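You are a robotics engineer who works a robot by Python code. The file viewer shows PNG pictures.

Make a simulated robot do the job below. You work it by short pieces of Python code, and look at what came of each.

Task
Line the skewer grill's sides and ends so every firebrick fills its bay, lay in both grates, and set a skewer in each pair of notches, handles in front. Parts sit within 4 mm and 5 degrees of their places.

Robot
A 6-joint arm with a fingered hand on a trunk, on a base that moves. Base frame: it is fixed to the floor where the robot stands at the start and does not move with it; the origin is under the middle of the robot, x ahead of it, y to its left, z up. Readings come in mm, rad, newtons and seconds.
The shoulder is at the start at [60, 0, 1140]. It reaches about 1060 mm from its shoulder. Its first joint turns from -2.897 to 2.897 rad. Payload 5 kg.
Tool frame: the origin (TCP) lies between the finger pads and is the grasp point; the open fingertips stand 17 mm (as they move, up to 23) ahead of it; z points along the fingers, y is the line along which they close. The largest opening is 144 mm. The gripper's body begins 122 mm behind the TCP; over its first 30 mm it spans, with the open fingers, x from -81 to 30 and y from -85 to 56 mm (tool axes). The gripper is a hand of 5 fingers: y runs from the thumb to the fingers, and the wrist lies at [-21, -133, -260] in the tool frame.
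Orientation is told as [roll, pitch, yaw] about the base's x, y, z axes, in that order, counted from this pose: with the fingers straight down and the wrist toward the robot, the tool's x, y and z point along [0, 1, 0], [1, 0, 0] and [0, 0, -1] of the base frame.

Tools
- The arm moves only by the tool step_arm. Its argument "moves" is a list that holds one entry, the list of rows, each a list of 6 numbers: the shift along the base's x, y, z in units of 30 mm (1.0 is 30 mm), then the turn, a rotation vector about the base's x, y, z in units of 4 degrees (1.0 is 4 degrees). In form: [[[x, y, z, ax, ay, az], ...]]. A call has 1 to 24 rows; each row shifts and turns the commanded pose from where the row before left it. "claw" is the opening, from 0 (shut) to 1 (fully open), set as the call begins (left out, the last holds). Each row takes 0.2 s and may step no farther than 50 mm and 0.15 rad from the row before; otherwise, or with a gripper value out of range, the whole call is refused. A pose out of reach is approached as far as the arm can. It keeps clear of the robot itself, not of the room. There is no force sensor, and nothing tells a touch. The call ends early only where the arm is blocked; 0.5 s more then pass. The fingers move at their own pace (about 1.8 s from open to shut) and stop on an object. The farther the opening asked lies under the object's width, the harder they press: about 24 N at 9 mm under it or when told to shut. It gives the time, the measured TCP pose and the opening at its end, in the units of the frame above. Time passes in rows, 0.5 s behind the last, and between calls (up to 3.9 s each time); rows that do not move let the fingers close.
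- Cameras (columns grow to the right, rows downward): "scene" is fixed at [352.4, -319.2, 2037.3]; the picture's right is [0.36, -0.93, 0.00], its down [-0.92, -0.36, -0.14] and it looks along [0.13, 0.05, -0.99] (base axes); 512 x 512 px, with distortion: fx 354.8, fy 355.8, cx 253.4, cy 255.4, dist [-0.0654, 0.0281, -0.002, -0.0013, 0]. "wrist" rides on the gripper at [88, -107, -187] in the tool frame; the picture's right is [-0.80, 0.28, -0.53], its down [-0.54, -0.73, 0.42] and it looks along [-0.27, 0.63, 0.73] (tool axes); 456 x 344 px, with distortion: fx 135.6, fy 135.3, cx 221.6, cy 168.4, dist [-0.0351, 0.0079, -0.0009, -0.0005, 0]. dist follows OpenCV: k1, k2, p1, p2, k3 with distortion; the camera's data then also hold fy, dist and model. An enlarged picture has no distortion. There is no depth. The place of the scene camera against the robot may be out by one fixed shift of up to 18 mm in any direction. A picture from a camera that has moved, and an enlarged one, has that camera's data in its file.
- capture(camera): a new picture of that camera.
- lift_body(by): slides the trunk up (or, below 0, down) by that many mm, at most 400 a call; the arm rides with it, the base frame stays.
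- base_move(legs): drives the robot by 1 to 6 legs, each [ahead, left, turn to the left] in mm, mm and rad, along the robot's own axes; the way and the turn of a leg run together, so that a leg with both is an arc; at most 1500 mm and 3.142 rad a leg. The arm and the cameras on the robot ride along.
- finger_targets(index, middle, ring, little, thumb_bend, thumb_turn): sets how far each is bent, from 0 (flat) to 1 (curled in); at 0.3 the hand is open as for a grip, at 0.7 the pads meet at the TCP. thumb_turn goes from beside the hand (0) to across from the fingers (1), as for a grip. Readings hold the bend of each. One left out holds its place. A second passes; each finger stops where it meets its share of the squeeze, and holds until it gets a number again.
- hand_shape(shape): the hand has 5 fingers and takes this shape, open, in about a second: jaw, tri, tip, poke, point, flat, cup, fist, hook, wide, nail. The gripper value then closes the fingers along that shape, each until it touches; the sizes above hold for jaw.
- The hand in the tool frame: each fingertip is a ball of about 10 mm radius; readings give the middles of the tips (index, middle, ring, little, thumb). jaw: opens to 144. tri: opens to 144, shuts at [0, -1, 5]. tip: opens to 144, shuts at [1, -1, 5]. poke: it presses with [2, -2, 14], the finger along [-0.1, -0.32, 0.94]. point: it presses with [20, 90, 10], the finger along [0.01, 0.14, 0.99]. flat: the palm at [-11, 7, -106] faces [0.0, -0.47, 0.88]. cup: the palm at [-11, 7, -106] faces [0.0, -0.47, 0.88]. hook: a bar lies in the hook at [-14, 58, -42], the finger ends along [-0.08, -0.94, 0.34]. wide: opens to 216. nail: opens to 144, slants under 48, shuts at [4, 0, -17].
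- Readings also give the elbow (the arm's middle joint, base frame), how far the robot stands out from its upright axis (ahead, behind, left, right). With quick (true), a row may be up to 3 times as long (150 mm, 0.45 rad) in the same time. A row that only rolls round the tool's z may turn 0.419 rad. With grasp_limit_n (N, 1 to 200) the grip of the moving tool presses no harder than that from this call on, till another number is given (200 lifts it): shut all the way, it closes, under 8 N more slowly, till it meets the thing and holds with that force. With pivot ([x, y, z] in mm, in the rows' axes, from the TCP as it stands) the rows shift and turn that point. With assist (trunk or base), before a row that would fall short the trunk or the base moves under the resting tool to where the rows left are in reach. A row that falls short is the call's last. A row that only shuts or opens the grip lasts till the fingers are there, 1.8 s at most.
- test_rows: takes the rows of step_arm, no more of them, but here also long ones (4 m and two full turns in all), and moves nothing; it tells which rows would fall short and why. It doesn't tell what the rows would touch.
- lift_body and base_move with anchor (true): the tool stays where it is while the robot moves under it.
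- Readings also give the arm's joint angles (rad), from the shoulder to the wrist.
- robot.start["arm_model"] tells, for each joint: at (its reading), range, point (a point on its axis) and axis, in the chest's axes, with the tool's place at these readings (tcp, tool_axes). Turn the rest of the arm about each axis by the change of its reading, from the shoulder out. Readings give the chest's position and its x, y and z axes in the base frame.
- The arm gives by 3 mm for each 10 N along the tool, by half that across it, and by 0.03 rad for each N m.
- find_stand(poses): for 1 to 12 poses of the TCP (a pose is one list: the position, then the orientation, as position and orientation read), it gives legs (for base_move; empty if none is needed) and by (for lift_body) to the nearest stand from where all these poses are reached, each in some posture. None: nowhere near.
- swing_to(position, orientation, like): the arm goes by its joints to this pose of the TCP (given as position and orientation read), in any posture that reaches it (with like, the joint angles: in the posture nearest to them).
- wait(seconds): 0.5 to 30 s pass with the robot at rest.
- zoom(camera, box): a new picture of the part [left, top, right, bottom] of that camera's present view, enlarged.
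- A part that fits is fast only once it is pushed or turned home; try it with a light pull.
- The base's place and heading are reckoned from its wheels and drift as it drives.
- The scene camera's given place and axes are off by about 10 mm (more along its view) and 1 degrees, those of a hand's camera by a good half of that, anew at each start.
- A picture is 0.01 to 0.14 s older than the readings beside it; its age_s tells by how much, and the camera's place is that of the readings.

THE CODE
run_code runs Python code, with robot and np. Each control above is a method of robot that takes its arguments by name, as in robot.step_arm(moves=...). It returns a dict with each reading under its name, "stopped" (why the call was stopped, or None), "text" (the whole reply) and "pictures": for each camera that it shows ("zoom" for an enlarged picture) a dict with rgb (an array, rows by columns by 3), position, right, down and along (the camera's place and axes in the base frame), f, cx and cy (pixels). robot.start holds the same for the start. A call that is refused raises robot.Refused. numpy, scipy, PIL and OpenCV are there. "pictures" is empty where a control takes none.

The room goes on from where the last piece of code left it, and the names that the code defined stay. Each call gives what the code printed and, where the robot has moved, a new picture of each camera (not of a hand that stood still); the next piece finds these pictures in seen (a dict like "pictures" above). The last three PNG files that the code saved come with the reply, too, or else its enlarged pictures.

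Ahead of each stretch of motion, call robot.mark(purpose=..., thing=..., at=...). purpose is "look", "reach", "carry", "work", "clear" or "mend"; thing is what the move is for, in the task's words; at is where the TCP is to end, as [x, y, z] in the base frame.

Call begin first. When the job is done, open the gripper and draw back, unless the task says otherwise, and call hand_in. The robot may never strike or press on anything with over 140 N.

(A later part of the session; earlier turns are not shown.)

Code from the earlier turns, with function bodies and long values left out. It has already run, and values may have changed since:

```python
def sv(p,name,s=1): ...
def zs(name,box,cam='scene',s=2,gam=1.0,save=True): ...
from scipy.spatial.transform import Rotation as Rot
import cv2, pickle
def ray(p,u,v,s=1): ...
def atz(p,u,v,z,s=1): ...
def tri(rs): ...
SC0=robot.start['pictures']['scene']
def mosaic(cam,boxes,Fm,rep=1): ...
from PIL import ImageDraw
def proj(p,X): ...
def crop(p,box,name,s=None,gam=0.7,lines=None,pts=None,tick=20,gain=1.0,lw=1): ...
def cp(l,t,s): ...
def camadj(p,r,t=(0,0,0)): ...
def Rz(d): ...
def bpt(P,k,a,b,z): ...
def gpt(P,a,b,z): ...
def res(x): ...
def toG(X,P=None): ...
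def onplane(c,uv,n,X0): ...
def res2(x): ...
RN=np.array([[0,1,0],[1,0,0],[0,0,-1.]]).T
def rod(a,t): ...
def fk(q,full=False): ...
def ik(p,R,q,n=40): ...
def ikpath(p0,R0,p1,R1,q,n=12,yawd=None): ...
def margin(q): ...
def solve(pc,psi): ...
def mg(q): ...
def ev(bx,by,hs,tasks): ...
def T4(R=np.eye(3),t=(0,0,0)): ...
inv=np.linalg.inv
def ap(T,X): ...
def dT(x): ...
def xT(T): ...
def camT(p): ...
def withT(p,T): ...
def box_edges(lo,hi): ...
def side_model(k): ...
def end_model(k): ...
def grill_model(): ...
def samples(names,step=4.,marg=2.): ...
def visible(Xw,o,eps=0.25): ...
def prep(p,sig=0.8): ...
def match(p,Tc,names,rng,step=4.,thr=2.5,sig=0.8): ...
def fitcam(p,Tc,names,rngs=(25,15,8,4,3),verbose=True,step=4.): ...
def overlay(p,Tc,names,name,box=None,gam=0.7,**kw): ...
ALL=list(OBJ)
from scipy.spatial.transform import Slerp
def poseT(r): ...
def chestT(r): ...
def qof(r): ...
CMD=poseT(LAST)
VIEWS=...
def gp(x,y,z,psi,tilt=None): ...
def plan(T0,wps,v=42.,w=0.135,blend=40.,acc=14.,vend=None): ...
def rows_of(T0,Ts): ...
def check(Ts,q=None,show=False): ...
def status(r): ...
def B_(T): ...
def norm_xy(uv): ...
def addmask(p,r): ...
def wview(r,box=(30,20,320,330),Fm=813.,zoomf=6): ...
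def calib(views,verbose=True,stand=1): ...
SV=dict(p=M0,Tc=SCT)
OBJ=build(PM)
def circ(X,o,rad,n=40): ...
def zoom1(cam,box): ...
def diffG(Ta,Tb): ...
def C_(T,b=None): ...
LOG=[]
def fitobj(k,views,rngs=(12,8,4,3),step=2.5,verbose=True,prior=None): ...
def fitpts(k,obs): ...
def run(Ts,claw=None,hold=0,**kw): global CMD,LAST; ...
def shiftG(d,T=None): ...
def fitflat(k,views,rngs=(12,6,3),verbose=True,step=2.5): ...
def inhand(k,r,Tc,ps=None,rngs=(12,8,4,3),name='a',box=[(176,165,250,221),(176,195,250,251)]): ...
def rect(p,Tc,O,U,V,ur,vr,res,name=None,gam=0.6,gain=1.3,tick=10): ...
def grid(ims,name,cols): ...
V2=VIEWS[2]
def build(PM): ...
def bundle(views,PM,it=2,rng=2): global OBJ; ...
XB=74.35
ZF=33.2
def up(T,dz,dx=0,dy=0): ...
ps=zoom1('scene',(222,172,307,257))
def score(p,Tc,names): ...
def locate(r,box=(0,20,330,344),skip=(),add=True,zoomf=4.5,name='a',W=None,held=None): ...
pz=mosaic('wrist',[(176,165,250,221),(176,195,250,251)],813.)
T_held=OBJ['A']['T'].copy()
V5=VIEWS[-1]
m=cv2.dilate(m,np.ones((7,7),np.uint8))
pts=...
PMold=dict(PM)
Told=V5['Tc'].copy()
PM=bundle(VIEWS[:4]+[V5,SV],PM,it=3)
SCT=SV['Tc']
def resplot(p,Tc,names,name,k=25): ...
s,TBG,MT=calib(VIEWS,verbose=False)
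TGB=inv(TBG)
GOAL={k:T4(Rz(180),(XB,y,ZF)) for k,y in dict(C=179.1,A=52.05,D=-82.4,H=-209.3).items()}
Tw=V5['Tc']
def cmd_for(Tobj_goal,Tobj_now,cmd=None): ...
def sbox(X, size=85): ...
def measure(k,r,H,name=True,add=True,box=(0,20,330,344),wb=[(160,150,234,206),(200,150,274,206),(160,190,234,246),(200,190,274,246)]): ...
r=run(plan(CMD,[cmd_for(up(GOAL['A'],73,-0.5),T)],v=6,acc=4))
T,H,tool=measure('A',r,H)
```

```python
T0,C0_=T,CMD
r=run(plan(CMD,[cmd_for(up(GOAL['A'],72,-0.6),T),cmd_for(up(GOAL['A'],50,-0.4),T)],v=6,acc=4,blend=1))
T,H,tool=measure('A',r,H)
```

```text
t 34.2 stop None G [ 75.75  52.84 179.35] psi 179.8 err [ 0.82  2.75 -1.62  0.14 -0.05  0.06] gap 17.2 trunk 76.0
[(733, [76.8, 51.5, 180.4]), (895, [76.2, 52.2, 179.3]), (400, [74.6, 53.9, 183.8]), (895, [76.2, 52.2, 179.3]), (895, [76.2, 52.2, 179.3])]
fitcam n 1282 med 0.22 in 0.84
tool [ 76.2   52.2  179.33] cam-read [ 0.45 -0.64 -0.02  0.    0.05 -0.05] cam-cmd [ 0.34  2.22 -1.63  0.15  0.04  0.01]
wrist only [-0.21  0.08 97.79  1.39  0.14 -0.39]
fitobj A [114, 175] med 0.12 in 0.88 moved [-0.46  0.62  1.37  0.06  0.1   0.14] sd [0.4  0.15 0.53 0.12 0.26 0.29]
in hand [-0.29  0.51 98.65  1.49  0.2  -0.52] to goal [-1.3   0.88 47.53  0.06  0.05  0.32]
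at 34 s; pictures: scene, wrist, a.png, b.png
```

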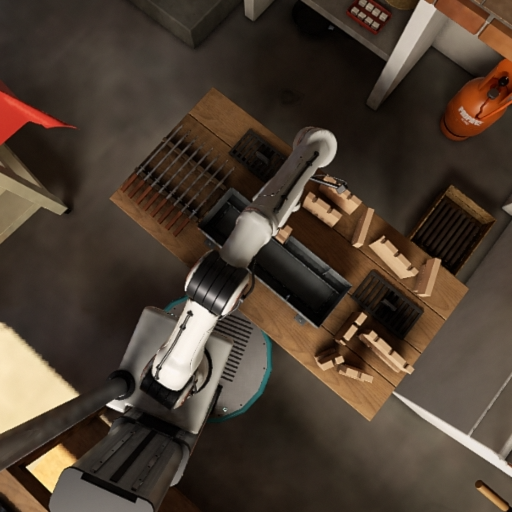

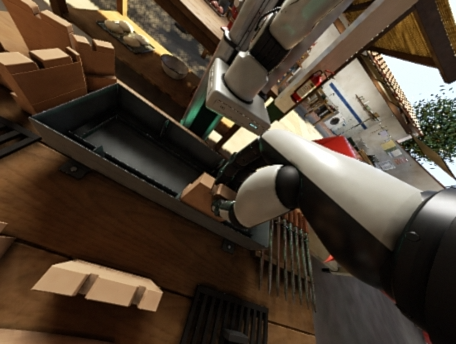

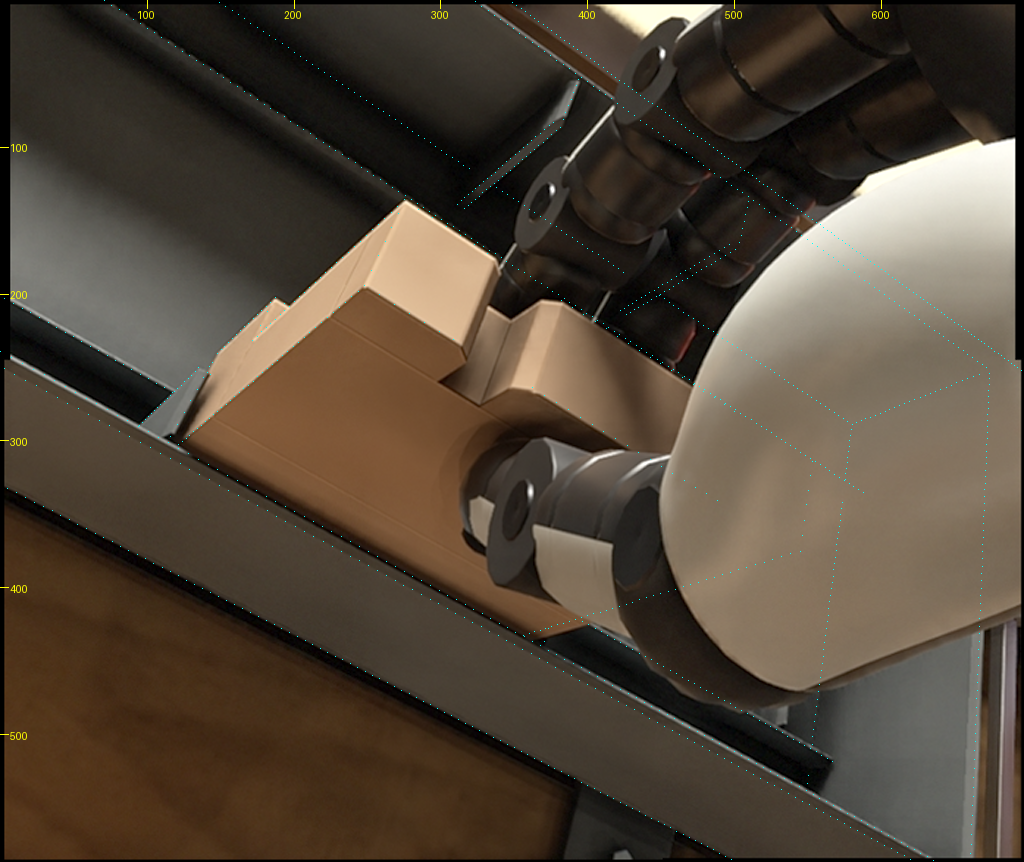

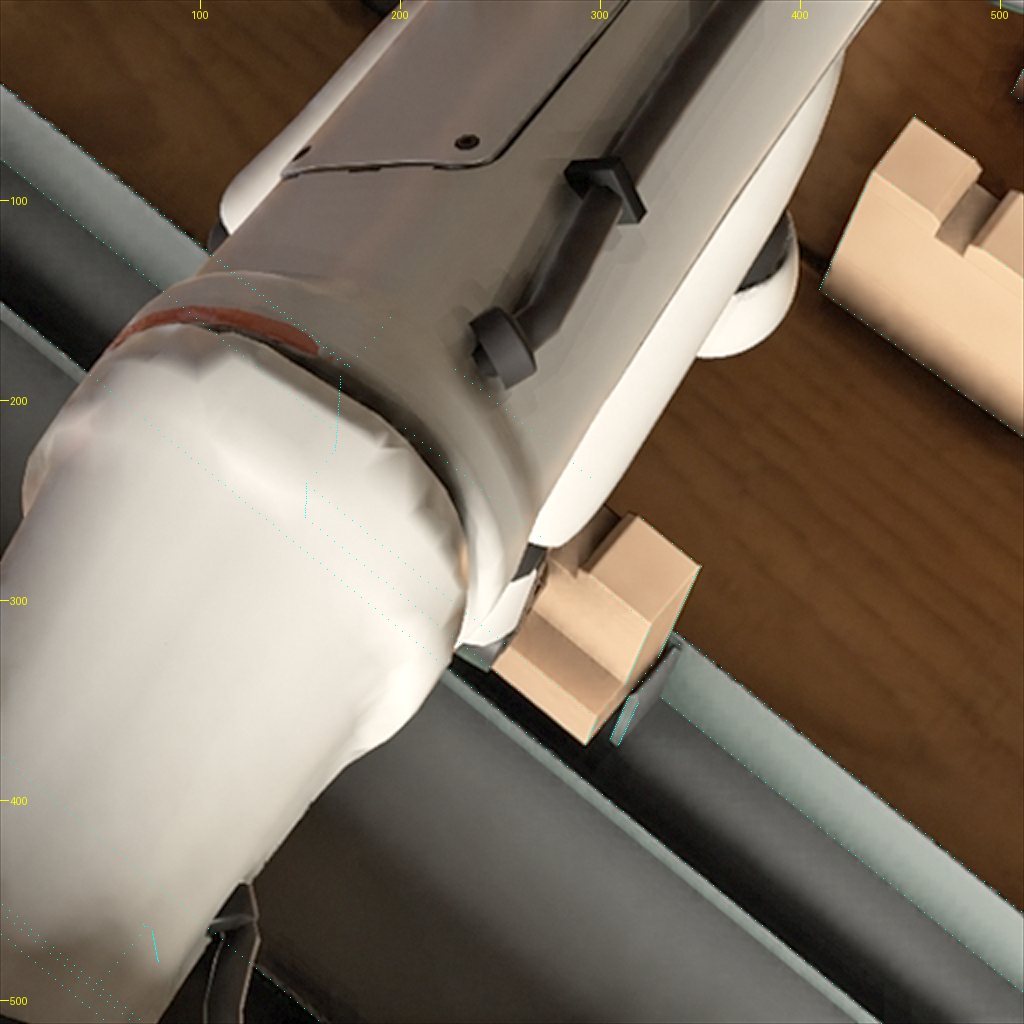

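```python
r=run(plan(CMD,[cmd_for(up(GOAL['A'],35,0.0),T),cmd_for(up(GOAL['A'],0,0.2),T)],v=10,acc=3,blend=1))
T,H,tool=measure('A',r,H)
```

```text
t 36.4 stop None G [ 76.8   51.32 132.45] psi 179.8 err [ 0.25  2.17 -0.99  0.21 -0.02  0.38] gap 17.2 trunk 76.0
[(704, [76.5, 51.7, 132.4]), (704, [76.5, 51.7, 132.4]), (337, [74.6, 54.6, 135.0]), (704, [76.5, 51.7, 132.4]), (601, [76.0, 51.7, 131.8])]
fitcam n 965 med 0.21 in 0.92
tool [ 76.53  51.67 132.4 ] cam-read [-0.27  0.36 -0.05 -0.02  0.03 -0.06] cam-cmd [-0.73  2.49 -1.04  0.19  0.08  0.32]
wrist only [-0.95  2.57 98.75  0.49 -0.11 -0.45]
fitobj A [79, 116] med 0.14 in 0.85 moved [-2.47  1.17  2.89  0.16  0.58  0.04] sd [0.73 0.28 0.45 0.19 0.38 0.37]
in hand [-0.49  0.99 98.08  1.07  0.05 -0.49] to goal [-1.41  0.52  1.18  0.19  0.45  0.28]
at 36 s; pictures: scene, wrist, a.png, b.png
```

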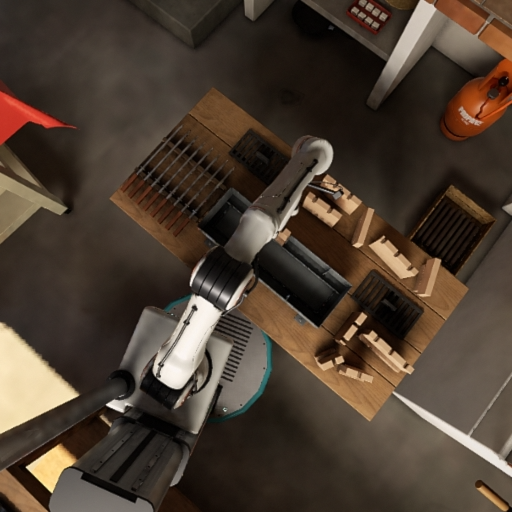

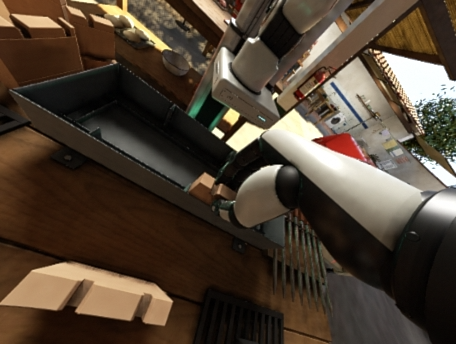

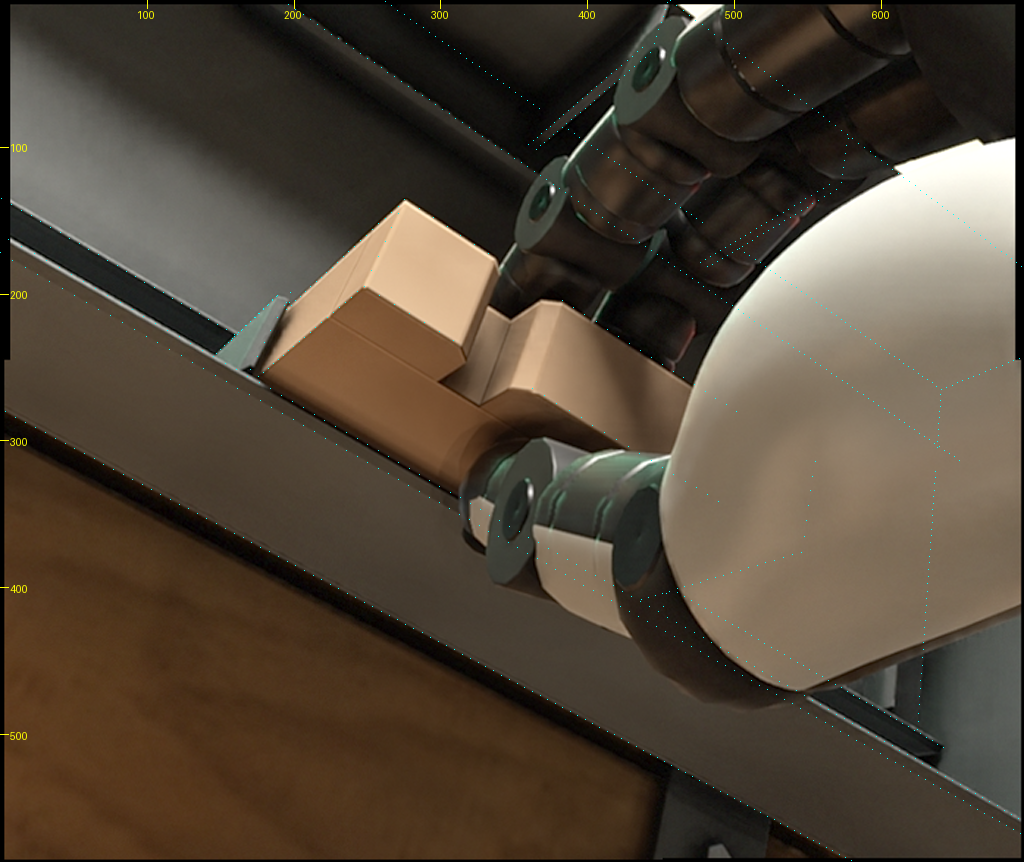

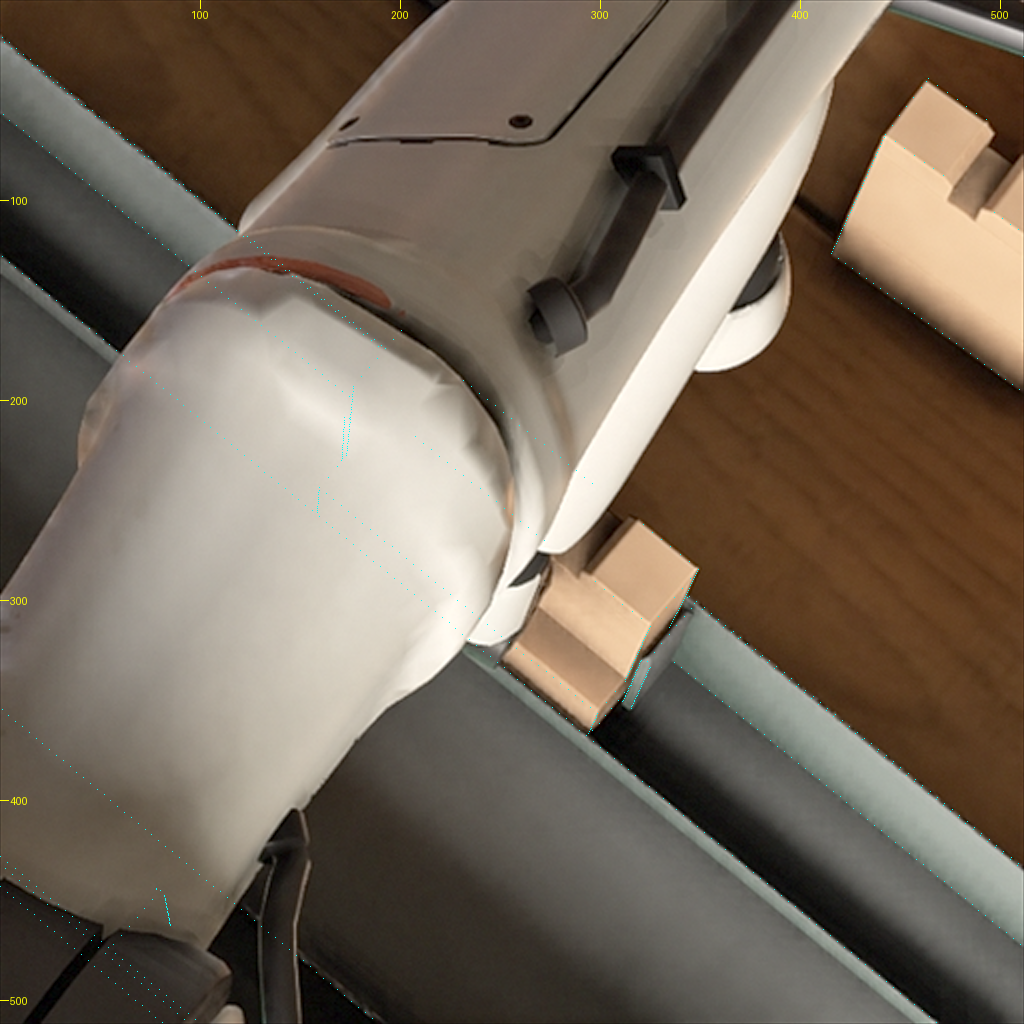

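```python
OPEN=0.33
def Bpos(T): return [round(float(v),1) for v in (inv(TGB)@T)[:3,3]]
def curG(): return TGB@CMD
def psi_of(T): return np.degrees(np.arctan2(T[1,1],T[0,1]))
BIAS=np.array([0.3,1.2,0,0,0,0])
def grasp_pose(k,flip=False,z=96.,dy=1.5,dl=0.):
    T=OBJ[k]['T'];th=np.degrees(np.arctan2(T[1,0],T[0,0]))+(180 if flip else 0)
    c=T[:3,3]+Rz(th)@[-dy,dl,0];return gp(c[0],c[1],z,th)
OBJ['A']['T']=GOAL['A'].copy()
g=grasp_pose('B');print(xT(g),psi_of(g))
Ts=plan(CMD,[shiftG((0,0,55)),C_(gp(130,30,200,-110)),C_(gp(222,-20,185,-15)),C_(up(g,42))],v=36,acc=9,blend=25);qe,_=check(Ts);check(plan(Ts[-1],[C_(g)],v=12),qe)
robot.mark(purpose='clear',thing='firebrick',at=Bpos(up(curG(),55)))
r=run([CMD]+Ts[:4],claw=OPEN) if False else None
```

```text
[229.27 -22.79  96.   124.   130.48   0.  ] 2.918616975088465
rows 29 ikerr 0.0001 elbow 1.20..1.81 J5 -1.12..0.23 J6 0.31..2.38 J7 -0.48..2.49 maxstep 0.32
rows 4 ikerr 0.0000 elbow 1.79..1.80 J5 0.23..0.38 J6 0.22..0.31 J7 -0.59..-0.48 maxstep 0.05
at 36 s; pictures: none, as the robot has not moved
```

```python
def plan2(T0,wps,v=44.,w=0.14,blend=30.,acc=12.,split=None):
    """list of rest-to-rest pieces (each <=23 rows) along one rounded path"""
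    Ts=[T0]+list(wps);ps=np.array([T[:3,3] for T in Ts]);Rs=Rot.from_matrix([T[:3,:3] for T in Ts])
    ang=(Rs[1:]*Rs[:-1].inv()).magnitude();ln=np.maximum(np.maximum(np.linalg.norm(np.diff(ps,axis=0),axis=1),ang*v/w),1e-3);S=np.r_[0,np.cumsum(ln)]
    s=np.linspace(0,S[-1],max(int(S[-1]),20)+1);pp=np.stack([np.interp(s,S,ps[:,i]) for i in range(3)],1);qq=Slerp(S,Rs)(np.clip(s,0,S[-1])).as_quat()
    for i in range(1,len(qq)):
        if qq[i]@qq[i-1]<0:qq[i]*=-1
    A=np.c_[pp,qq];B=A.copy();n=len(s);hb=int(blend)
    for i in range(n):
        h=min(hb,i,n-1-i);B[i]=A[i-h:i+h+1].mean(0)
    def piece(a,b):
        u=np.linspace(a,b,max(int(b-a),20)+1);vv=np.minimum(v,np.sqrt(2*acc*np.minimum(u-a+0.5,b-u+0.5)));tt=np.r_[0,np.cumsum(np.diff(u)/((vv[1:]+vv[:-1])/2))];N=max(1,int(np.ceil(tt[-1])))
        si=np.interp(np.linspace(0,tt[-1],N+1)[1:],tt,u);C=np.stack([np.interp(si,s,B[:,i]) for i in range(7)],1)
        return [T4(Rot.from_quat(c[3:]).as_matrix(),c[:3]) for c in C]
    if split is None:
        o=[piece(0,S[-1])]
        if len(o[0])<=23: return o
        o=[piece(0,S[-1]/2),piece(S[-1]/2,S[-1])]
    else:
        c=S[split];o=[piece(0,c),piece(c,S[-1])]
        while len(o[1])>24: c+=20;o=[piece(0,c),piece(c,S[-1])]
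    assert max(map(len,o))<=24,list(map(len,o));return o
def leave_and_reach(k_old,k_new,wps,g,thing_old='firebrick',thing='firebrick',claw=OPEN,claw2=None,dry=False,lift=50):
    pcs=plan2(CMD,[shiftG((0,0,lift))]+[C_(w) for w in wps],split=1,blend=22);qe,em=check(sum(pcs,[]));check(plan(pcs[-1][-1],[C_(g)],v=12),qe);print(list(map(len,pcs)))
    if dry or em>2e-3: return None
    robot.mark(purpose='clear',thing=thing_old,at=[round(float(v),1) for v in pcs[0][-1][:3,3]]);run([CMD]+pcs[0],claw=claw)
    robot.mark(purpose='reach',thing=thing,at=Bpos(g));return run(pcs[1],claw=claw2)
def precheck(k,r,box=(0,20,400,344)):
    W,Tw,tool=locate(r,box=box,skip=[k],name=None)
    ps=zoom1('scene',sbox(ap(OBJ[k]['T'],[0,0,60]),110));fitflat(k,[(W,Tw),(ps,SCT)],rngs=(10,5,3))
    overlay(W,Tw,list(OBJ),'a',gain=1.2);overlay(ps,SCT,list(OBJ),'b');return tool
r=leave_and_reach('A','B',[gp(130,30,200,-110),gp(222,-20,185,-15),up(g,42)],g)
ps=zoom1('scene',sbox(ap(OBJ['A']['T'],[0,0,60])));tool=precheck('B',r)
```

```text
rows 31 ikerr 0.0002 elbow 1.20..1.81 J5 -1.12..0.23 J6 0.31..2.37 J7 -0.48..2.49 maxstep 0.34
rows 4 ikerr 0.0000 elbow 1.79..1.80 J5 0.23..0.38 J6 0.22..0.31 J7 -0.59..-0.48 maxstep 0.05
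[7, 24]
t 39.5 stop None G [ 92.05  44.01 188.64] psi -162.2 err [ 1.21 -0.31  0.92  0.16 -0.23  0.09] gap 48.3 trunk 76.0
t 44.7 stop None G [229.65 -23.88 139.51] psi 3.2 err [ 0.68 -0.12  1.51 -0.2   0.06  0.29] gap 48.3 trunk 76.0
[(603, [229.4, -23.0, 139.5]), (603, [229.4, -23.0, 139.5]), (182, [231.4, -25.7, 139.1]), (603, [229.4, -23.0, 139.5]), (473, [230.8, -22.6, 139.0])]
fitcam n 934 med 0.28 in 0.83
tool [229.4  -22.99 139.46] cam-read [-0.25  0.89 -0.04  0.04  0.08  0.05] cam-cmd [ 0.44  1.    1.46 -0.16  0.07  0.33]
fitflat B [211, 117] med 0.26 in 0.78 moved [-0.1   0.06  0.04] at [230.66 -22.65   0.     0.     0.     2.96]
at 45 s; pictures: scene, wrist, a.png, b.png
```

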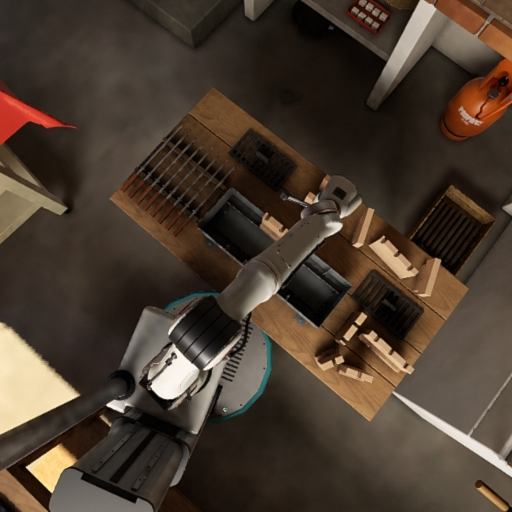

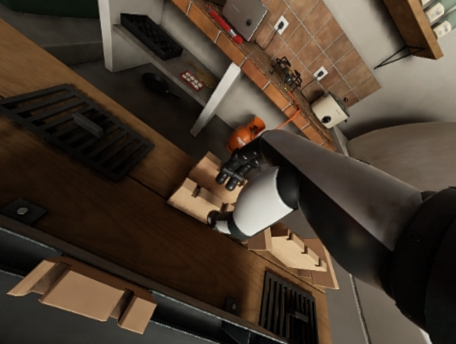

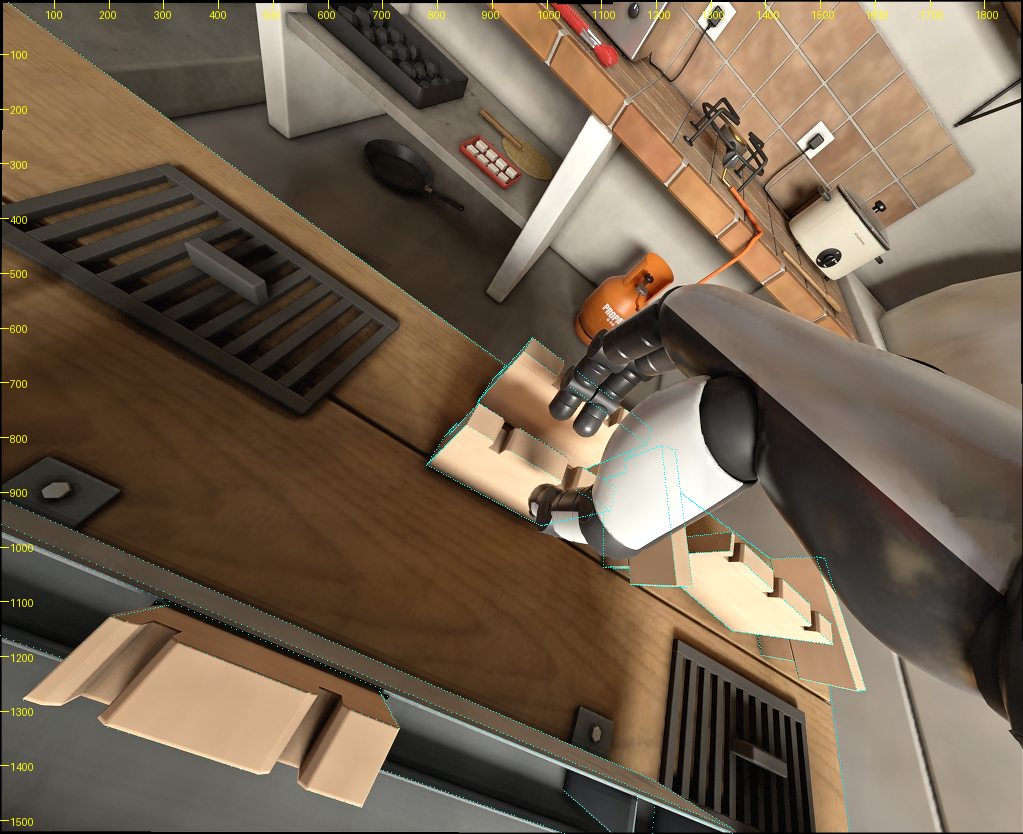

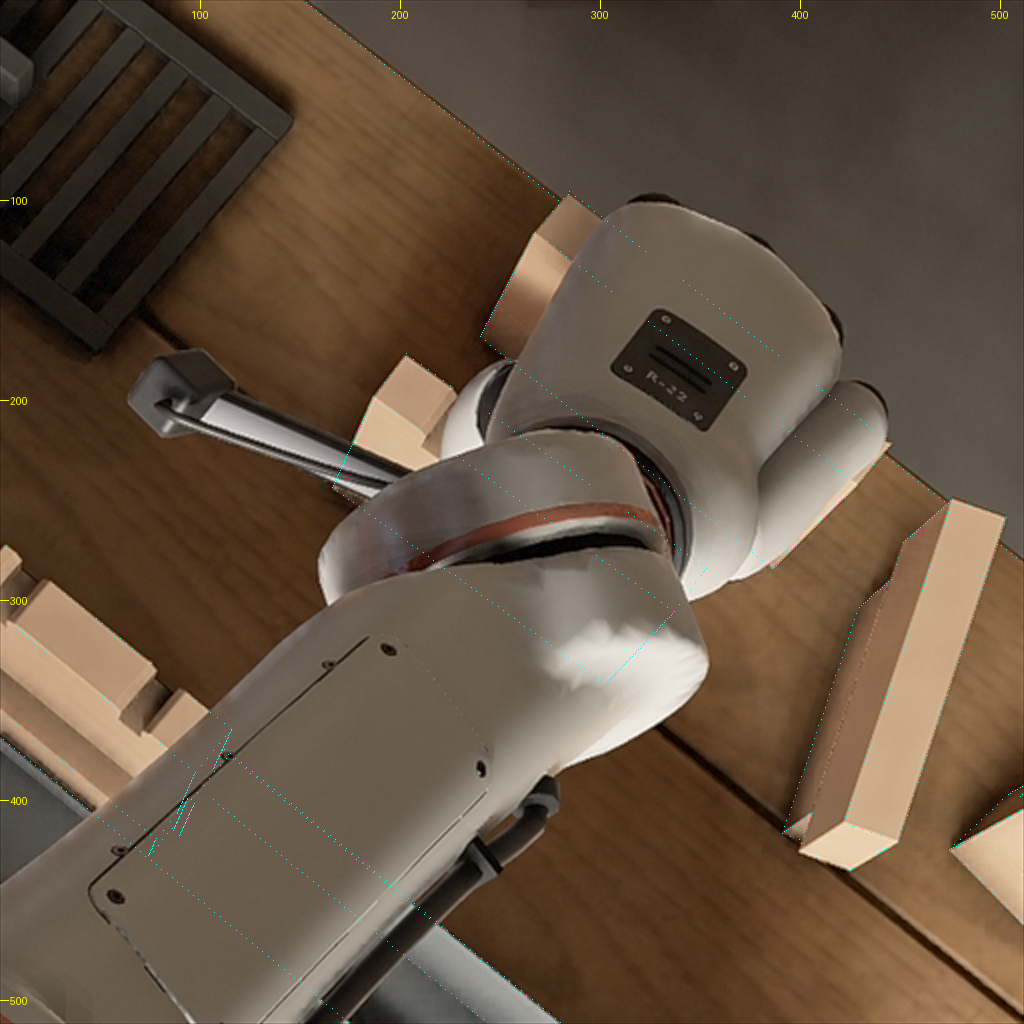

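```python
def descend_close(k,g,tool,v=12,closekw={}):
    r=run(plan(CMD,[cmd_for(g,tool)],v=v,acc=6))
    e=diffG(TGB@poseT(r),g)
    if np.abs(e[:3]).max()>4.5 or np.abs(e[3:]).max()>1.2: print('NOT closing',e);return r,None
    ps=zoom1('scene',sbox(ap(OBJ[k]['T'],[0,0,60]),110));pz=mosaic('wrist',[(150,140,290,250)],430.);addmask(pz,r);T0=OBJ[k]['T'].copy()
    toolp=tool@inv(TGB@poseT(LOG[-2][1]))@TGB@poseT(r) if False else g
    fitflat(k,[(ps,SCT),(pz,g@MT)],rngs=(8,4));d=xT(inv(T0)@OBJ[k]['T']);OBJ[k]['T']=T0
    if np.abs(d[:2]).max()>3.5: print('NOT closing, moved',d);overlay(ps,SCT,list(OBJ),'b');return r,None
    r=run([],claw=0,hold=1,**closekw);print(np.array(r['fingertips'])[[0,1,4]].tolist())
    return r,inv(g)@T0
def carry(k,wps,H,dz=80,dry=False,lift=60,v=40,thing='firebrick',dx=0,dy=0):
    hov=up(GOAL[k],dz,dx,dy)@inv(H)
    pcs=plan2(CMD,[shiftG((0,0,lift))]+[C_(w) for w in wps]+[C_(hov)],v=v,acc=9,blend=25);qe,em=check(sum(pcs,[]));qe,em2=check(plan(pcs[-1][-1],[C_(GOAL[k]@inv(H))],v=10),qe);print(list(map(len,pcs)))
    # lowest clearance of the carried thing over the others
    Xl=samples([k],6.,0.)[0];worst=(1e9,)
    for j,Tc in enumerate(sum(pcs,[])):
        X=ap(TGB@Tc@H,Xl)
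        for n,ob in OBJ.items():
            if n in(k,'table'):continue
            x=ap(inv(ob['T']),X)
            for lo,hi in ob['B']:
                d=np.linalg.norm(np.maximum(np.maximum(np.array(lo)-x,x-np.array(hi)),0),axis=1).min()
                if d<worst[0]:worst=(round(d,1),n,j)
    print('clearance',worst)
    if dry or max(em,em2)>2e-3 or worst[0]<2: print('not moved');return None
    robot.mark(purpose='carry',thing=thing,at=Bpos(GOAL[k]@inv(H)))
    for pc in pcs: r=run(pc)
    return r
g=grasp_pose('B');r,H=descend_close('B',g,tool)
if H is not None:
    H=H@dT([0,0,0,0,0,0]);r=carry('B',[gp(225,-35,226,3),gp(140,-130,232,2),gp(-60,-184,228,0)],H,lift=90)
    if r: T,H,tool=measure('B',r,H)
```

```text
t 46.2 stop None G [227.04 -20.84  93.31] psi 2.7 err [-0.67  3.27 -1.22  0.    0.08  0.13] gap 48.3 trunk 76.0
fitflat B [133, 177] med 0.78 in 0.57 moved [ 1.62 -0.37  0.4 ] at [232.29 -22.94   0.     0.     0.     3.35]
t 48.1 stop None G [226.81 -20.5   93.71] psi 2.7 err [-0.77  3.67 -0.82  0.    0.08  0.13] gap 18.0 trunk 76.0
[[11.8, 23.4, 6.3], [-12.0, 22.8, 5.5], [0.4, -17.0, 4.4]]
rows 17 ikerr 0.0001 elbow 1.74..2.45 J5 0.10..0.62 J6 0.21..0.69 J7 -1.49..-0.43 maxstep 0.12
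rows 9 ikerr 0.0000 elbow 2.45..2.53 J5 0.62..1.04 J6 0.52..0.69 J7 -1.87..-1.49 maxstep 0.06
[17]
clearance (np.float64(10.8), 'grill', 16)
t 52.5 stop None G [ -77.25 -188.49  208.96] psi 0.3 err [-1.2  -0.11 -0.24  0.26 -0.02  0.34] gap 17.9 trunk 76.0
[(1372, [-76.2, -188.2, 208.4]), (1372, [-76.2, -188.2, 208.4]), (1372, [-76.2, -188.2, 208.4]), (1372, [-76.2, -188.2, 208.4]), (1372, [-76.2, -188.2, 208.4])]
fitcam n 1823 med 0.27 in 0.93
tool [ -76.22 -188.15  208.4 ] cam-read [ 1.03  0.34 -0.56  0.01 -0.05 -0.01] cam-cmd [-0.07 -0.15 -0.8   0.26  0.01  0.33]
wrist only [-1.4   2.51 99.17  1.77  0.11  0.07]
fitobj B [139, 193] med 0.36 in 0.86 moved [-1.93  0.95  3.28  0.01  0.41  0.58] sd [0.26 0.22 0.68 0.15 0.22 0.16]
in hand [-1.16  1.57 98.07  2.18  0.14 -0.51] to goal [-0.31 -2.06 77.13  0.39  2.19  0.84]
at 53 s; pictures: scene, wrist, a.png, b.png
```

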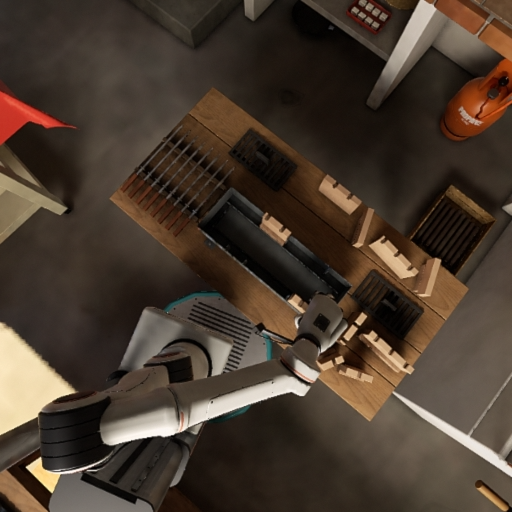

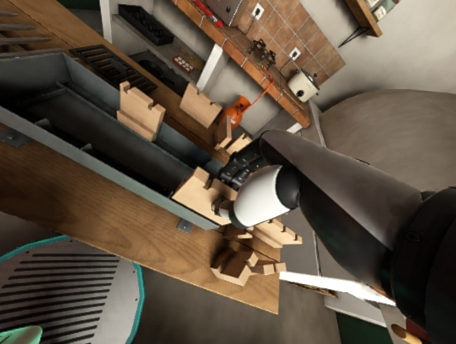

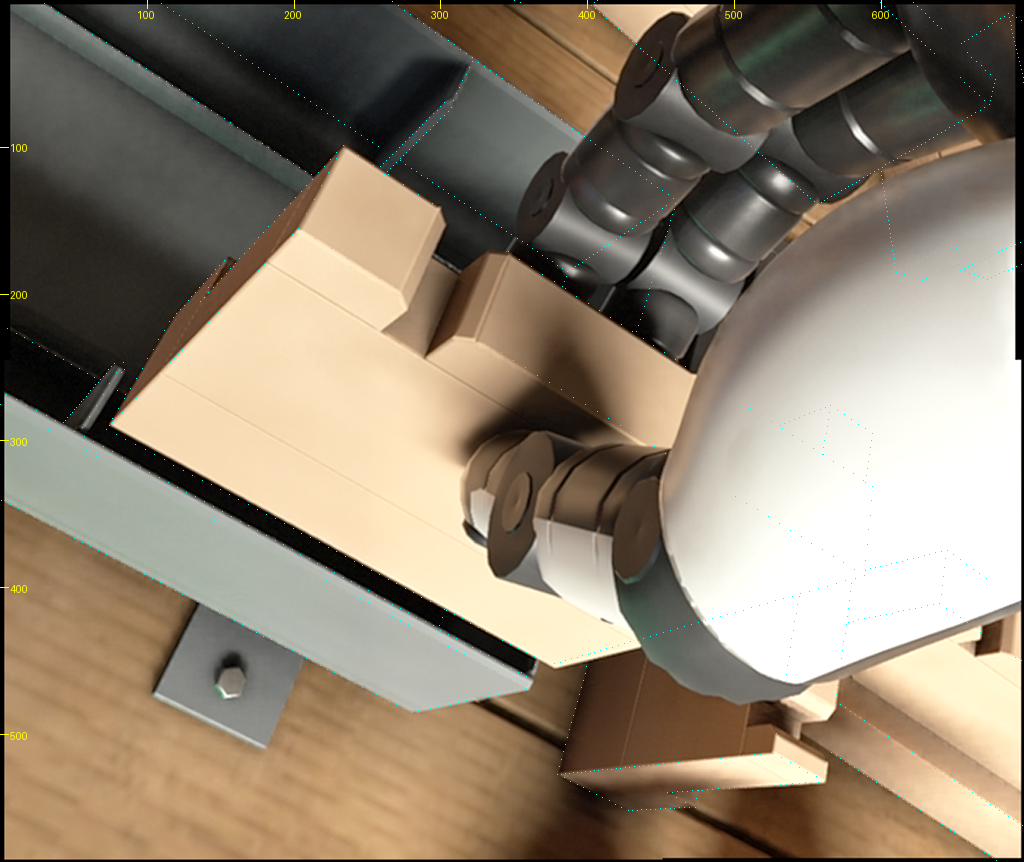

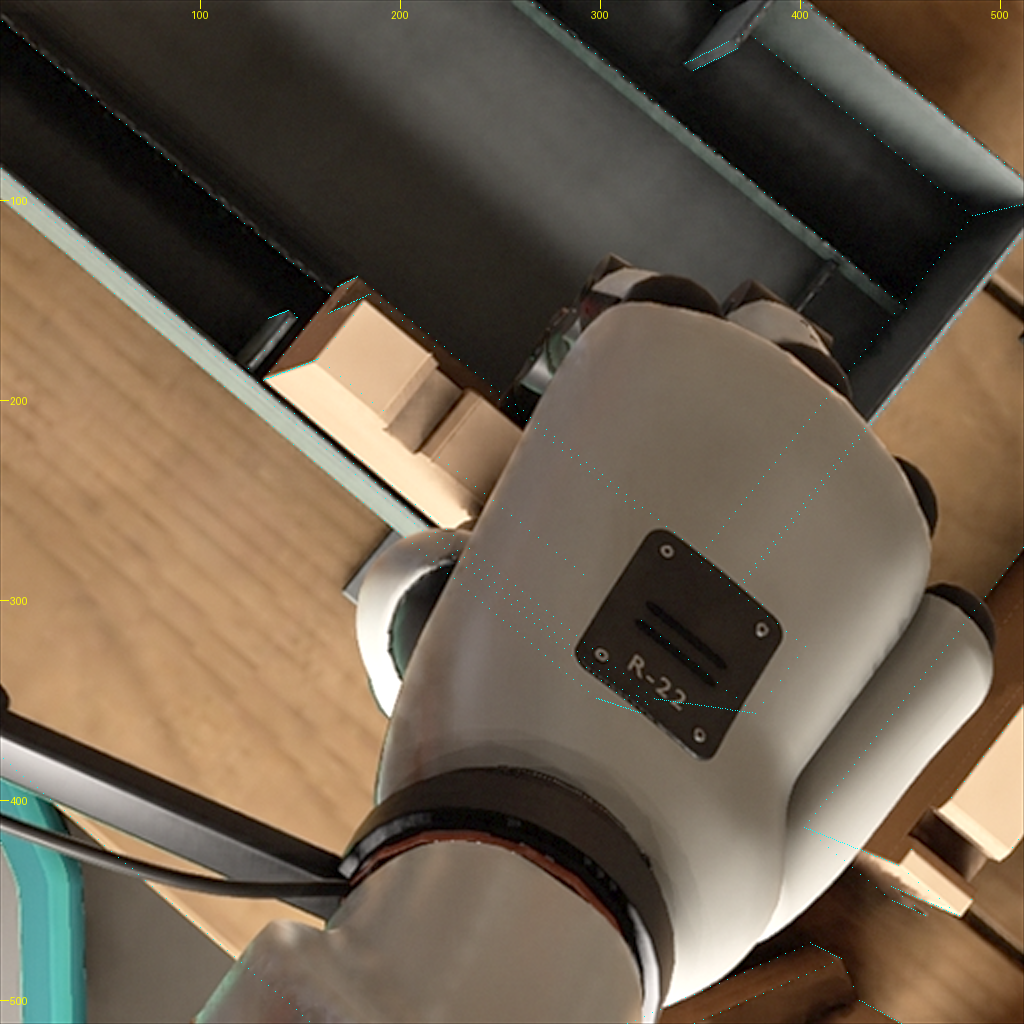

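```python
def enter(k,T,dz0=73.5,dz1=57,inw=0.5,dy=0):
    n=GOAL[k][:3,0]*inw
    return run(plan(CMD,[cmd_for(up(GOAL[k],dz0,n[0],n[1]+dy),T),cmd_for(up(GOAL[k],dz1,n[0],n[1]+dy),T)],v=6,acc=4,blend=1))
def seat(k,T,dzm=38,end=-0.5):
    return run(plan(CMD,[cmd_for(up(GOAL[k],dzm),T),cmd_for(up(GOAL[k],end),T)],v=11,acc=3,blend=1))
r=enter('B',T);T,H,tool=measure('B',r,H)
```

```text
t 53.9 stop None G [ -80.24 -184.32  187.96] psi -0.6 err [-0.8   1.22 -0.97  0.38  0.07  0.27] gap 17.9 trunk 76.0
[(1338, [-79.5, -185.1, 187.9]), (1340, [-79.5, -185.1, 187.9]), (1339, [-79.5, -185.1, 187.9]), (1340, [-79.5, -185.1, 187.9]), (1339, [-79.5, -185.1, 187.9])]
fitcam n 1842 med 0.3 in 0.94
tool [ -79.46 -185.15  187.86] cam-read [ 0.78 -0.83 -0.11  0.04 -0.06 -0.07] cam-cmd [-0.36  0.07 -1.08  0.38  0.13  0.21]
wrist only [ -2.15   5.02 100.43   1.06  -0.2   -0.82]
fitobj B [175, 77] med 0.39 in 0.71 moved [-0.48  0.67  4.61 -0.17 -0.87  0.1 ] sd [0.41 0.18 1.14 0.12 0.26 0.23]
in hand [-2.17  5.5  98.04  0.19 -0.36 -0.93] to goal [ 3.89 -0.62 56.87 -0.39 -1.87  0.28]
at 54 s; pictures: scene, wrist, a.png, b.png
```

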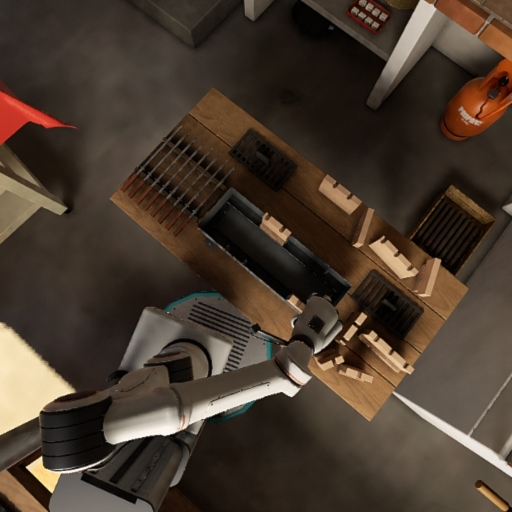

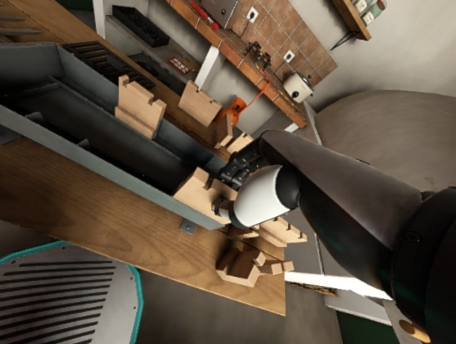

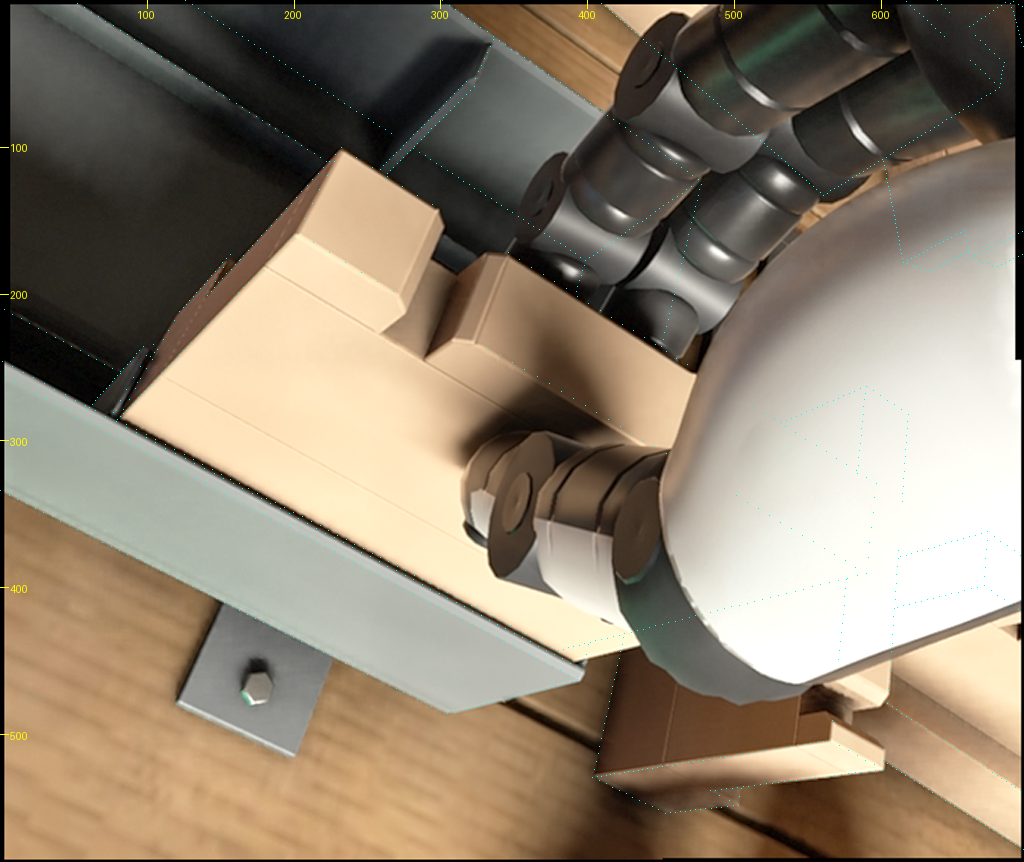

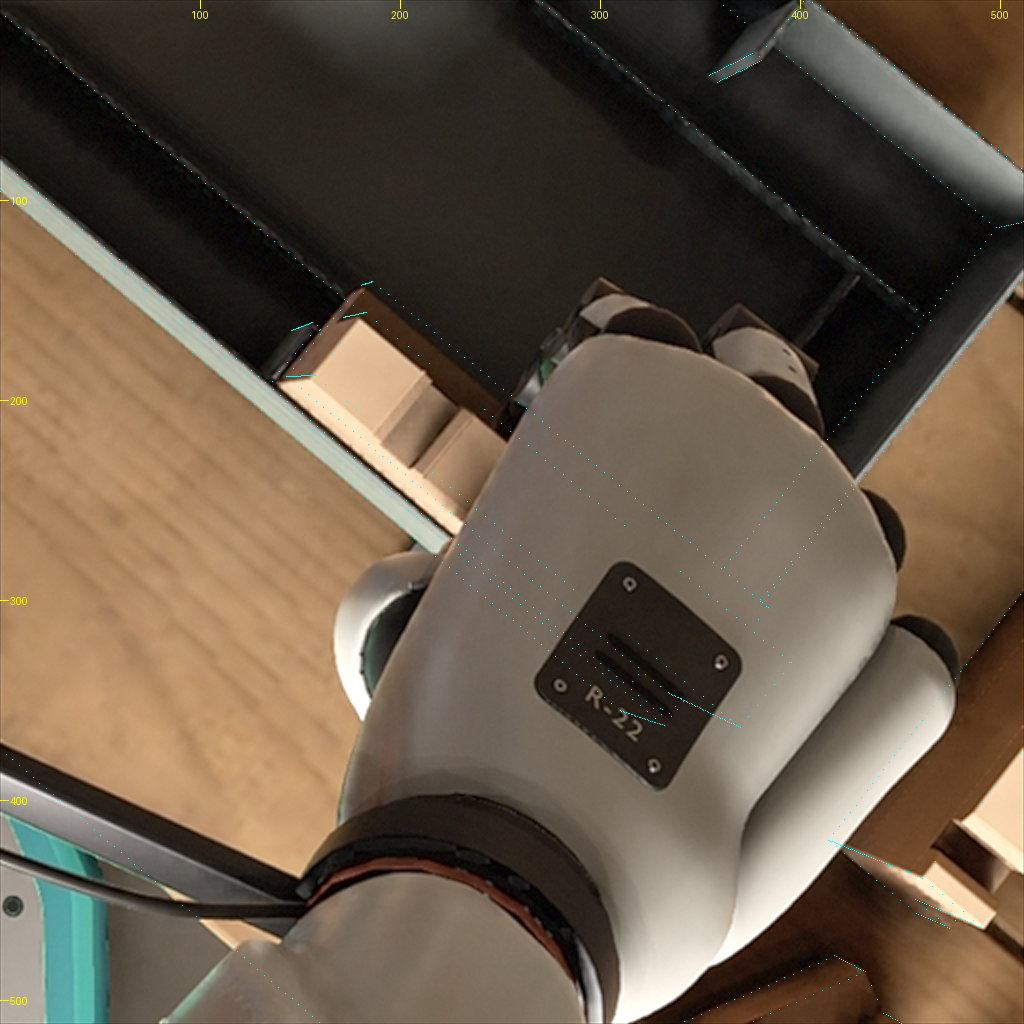

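```python
def visible(Xw,o,eps=0.25,owner=None,grow=1.2):
    vis=np.ones(len(Xw),bool)
    for k,ob in OBJ.items():
        Ti=inv(ob['T']);x=ap(Ti,Xw);oo=ap(Ti,o);d=x-oo;d[np.abs(d)<1e-9]=1e-9
        e=eps if (OWNER is None or k==OWNER or k=='table') else -grow
        for lo,hi in ob['B']:
            t1=(np.array(lo)+e-oo)/d;t2=(np.array(hi)-e-oo)/d
            tn=np.minimum(t1,t2).max(1);tf=np.maximum(t1,t2).min(1)
            vis&=~((tn<tf)&(tn<1)&(tf>0))
    return vis
OWNER=None
def jointfit(k,views,starts):
    global OWNER
    OWNER=k;out=[]
    try:
        for T0,rn in starts:
            OBJ[k]['T']=T0.copy()
            if rn[0]>9: fitobj(k,views[:1],rngs=rn[:2],verbose=False);rn=rn[2:]
            T=fitobj(k,views,rngs=rn,verbose=False);out.append(([score(p,Tc,[k]) for p,Tc in views],T.copy()))
        best=max(out,key=lambda a:sum(a[0]));print([(np.round(s).astype(int).tolist(),(T[:3,3]-GOAL[k][:3,3]).round(1).tolist()) for s,T in out])
        OBJ[k]['T']=best[1];T=fitobj(k,views,rngs=(2,))
    finally: OWNER=None
    return T
def measure(k,r,H,name=True,add=True,box=(0,20,330,344),wb=[(160,150,234,206),(200,150,274,206),(160,190,234,246),(200,190,274,246)],Wv=None):
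    global pz,ps,Tw
    OBJ[k]['T']=TGB@poseT(r)@H
    W,Tw,tool=locate(r,box=box,skip=[k],name=None,add=add) if Wv is None else Wv
    pz=mosaic('wrist',wb,813.);addmask(pz,r);ps=zoom1('scene',sbox(ap(tool@H,[0,0,60])))
    T0=tool@H;piv=T4(np.eye(3),(0,0,92));rot=lambda a:T0@piv@dT([0,0,0,0,a,0])@inv(piv)
    T=jointfit(k,[(pz,Tw),(ps,SCT)],[(T0,(4,3,2)),(T0,(8,5,3,2)),(T0,(12,8,5,3,2)),(rot(1.5),(6,4,3,2)),(rot(-1.5),(6,4,3,2)),(up(rot(2),-2),(6,4,3,2)),(up(rot(-2),-2),(6,4,3,2))]);H=inv(tool)@T
    print('in hand',xT(H@T4(RN.T)),'TO GOAL',diffG(T,GOAL[k]))
    if name: overlay(pz,Tw,list(OBJ),'a',gain=1.1);overlay(ps,SCT,list(OBJ),'b',gain=1.1)
    return T,H,tool
Hprev=T4(Rot.from_rotvec(np.radians([2.18,0.14,-0.51])).as_matrix(),(-1.16,1.57,98.07))@T4(RN)
T,H,tool=measure('B',r,Hprev,Wv=(None,tool@MT,tool))
```

```text
[([56, 54], [-0.0, 0.1, 58.7]), ([60, 52], [0.0, 0.1, 59.4]), ([61, 48], [0.3, 0.1, 59.6]), ([60, 53], [-0.0, 0.1, 59.4]), ([60, 52], [0.0, 0.1, 59.4]), ([60, 51], [-0.1, 0.1, 59.5]), ([60, 52], [0.0, 0.1, 59.4])]
fitobj B [115, 138] med 0.24 in 0.87 moved [ 0.05 -0.01 -0.02 -0.    0.    0.04] sd [0.47 0.18 0.78 0.14 0.31 0.22]
in hand [-1.46  1.71 95.35  1.05 -0.2  -0.58] TO GOAL [ 0.01  0.14 59.43 -0.21 -1.01 -0.07]
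at 54 s; pictures: a.png, b.png
```

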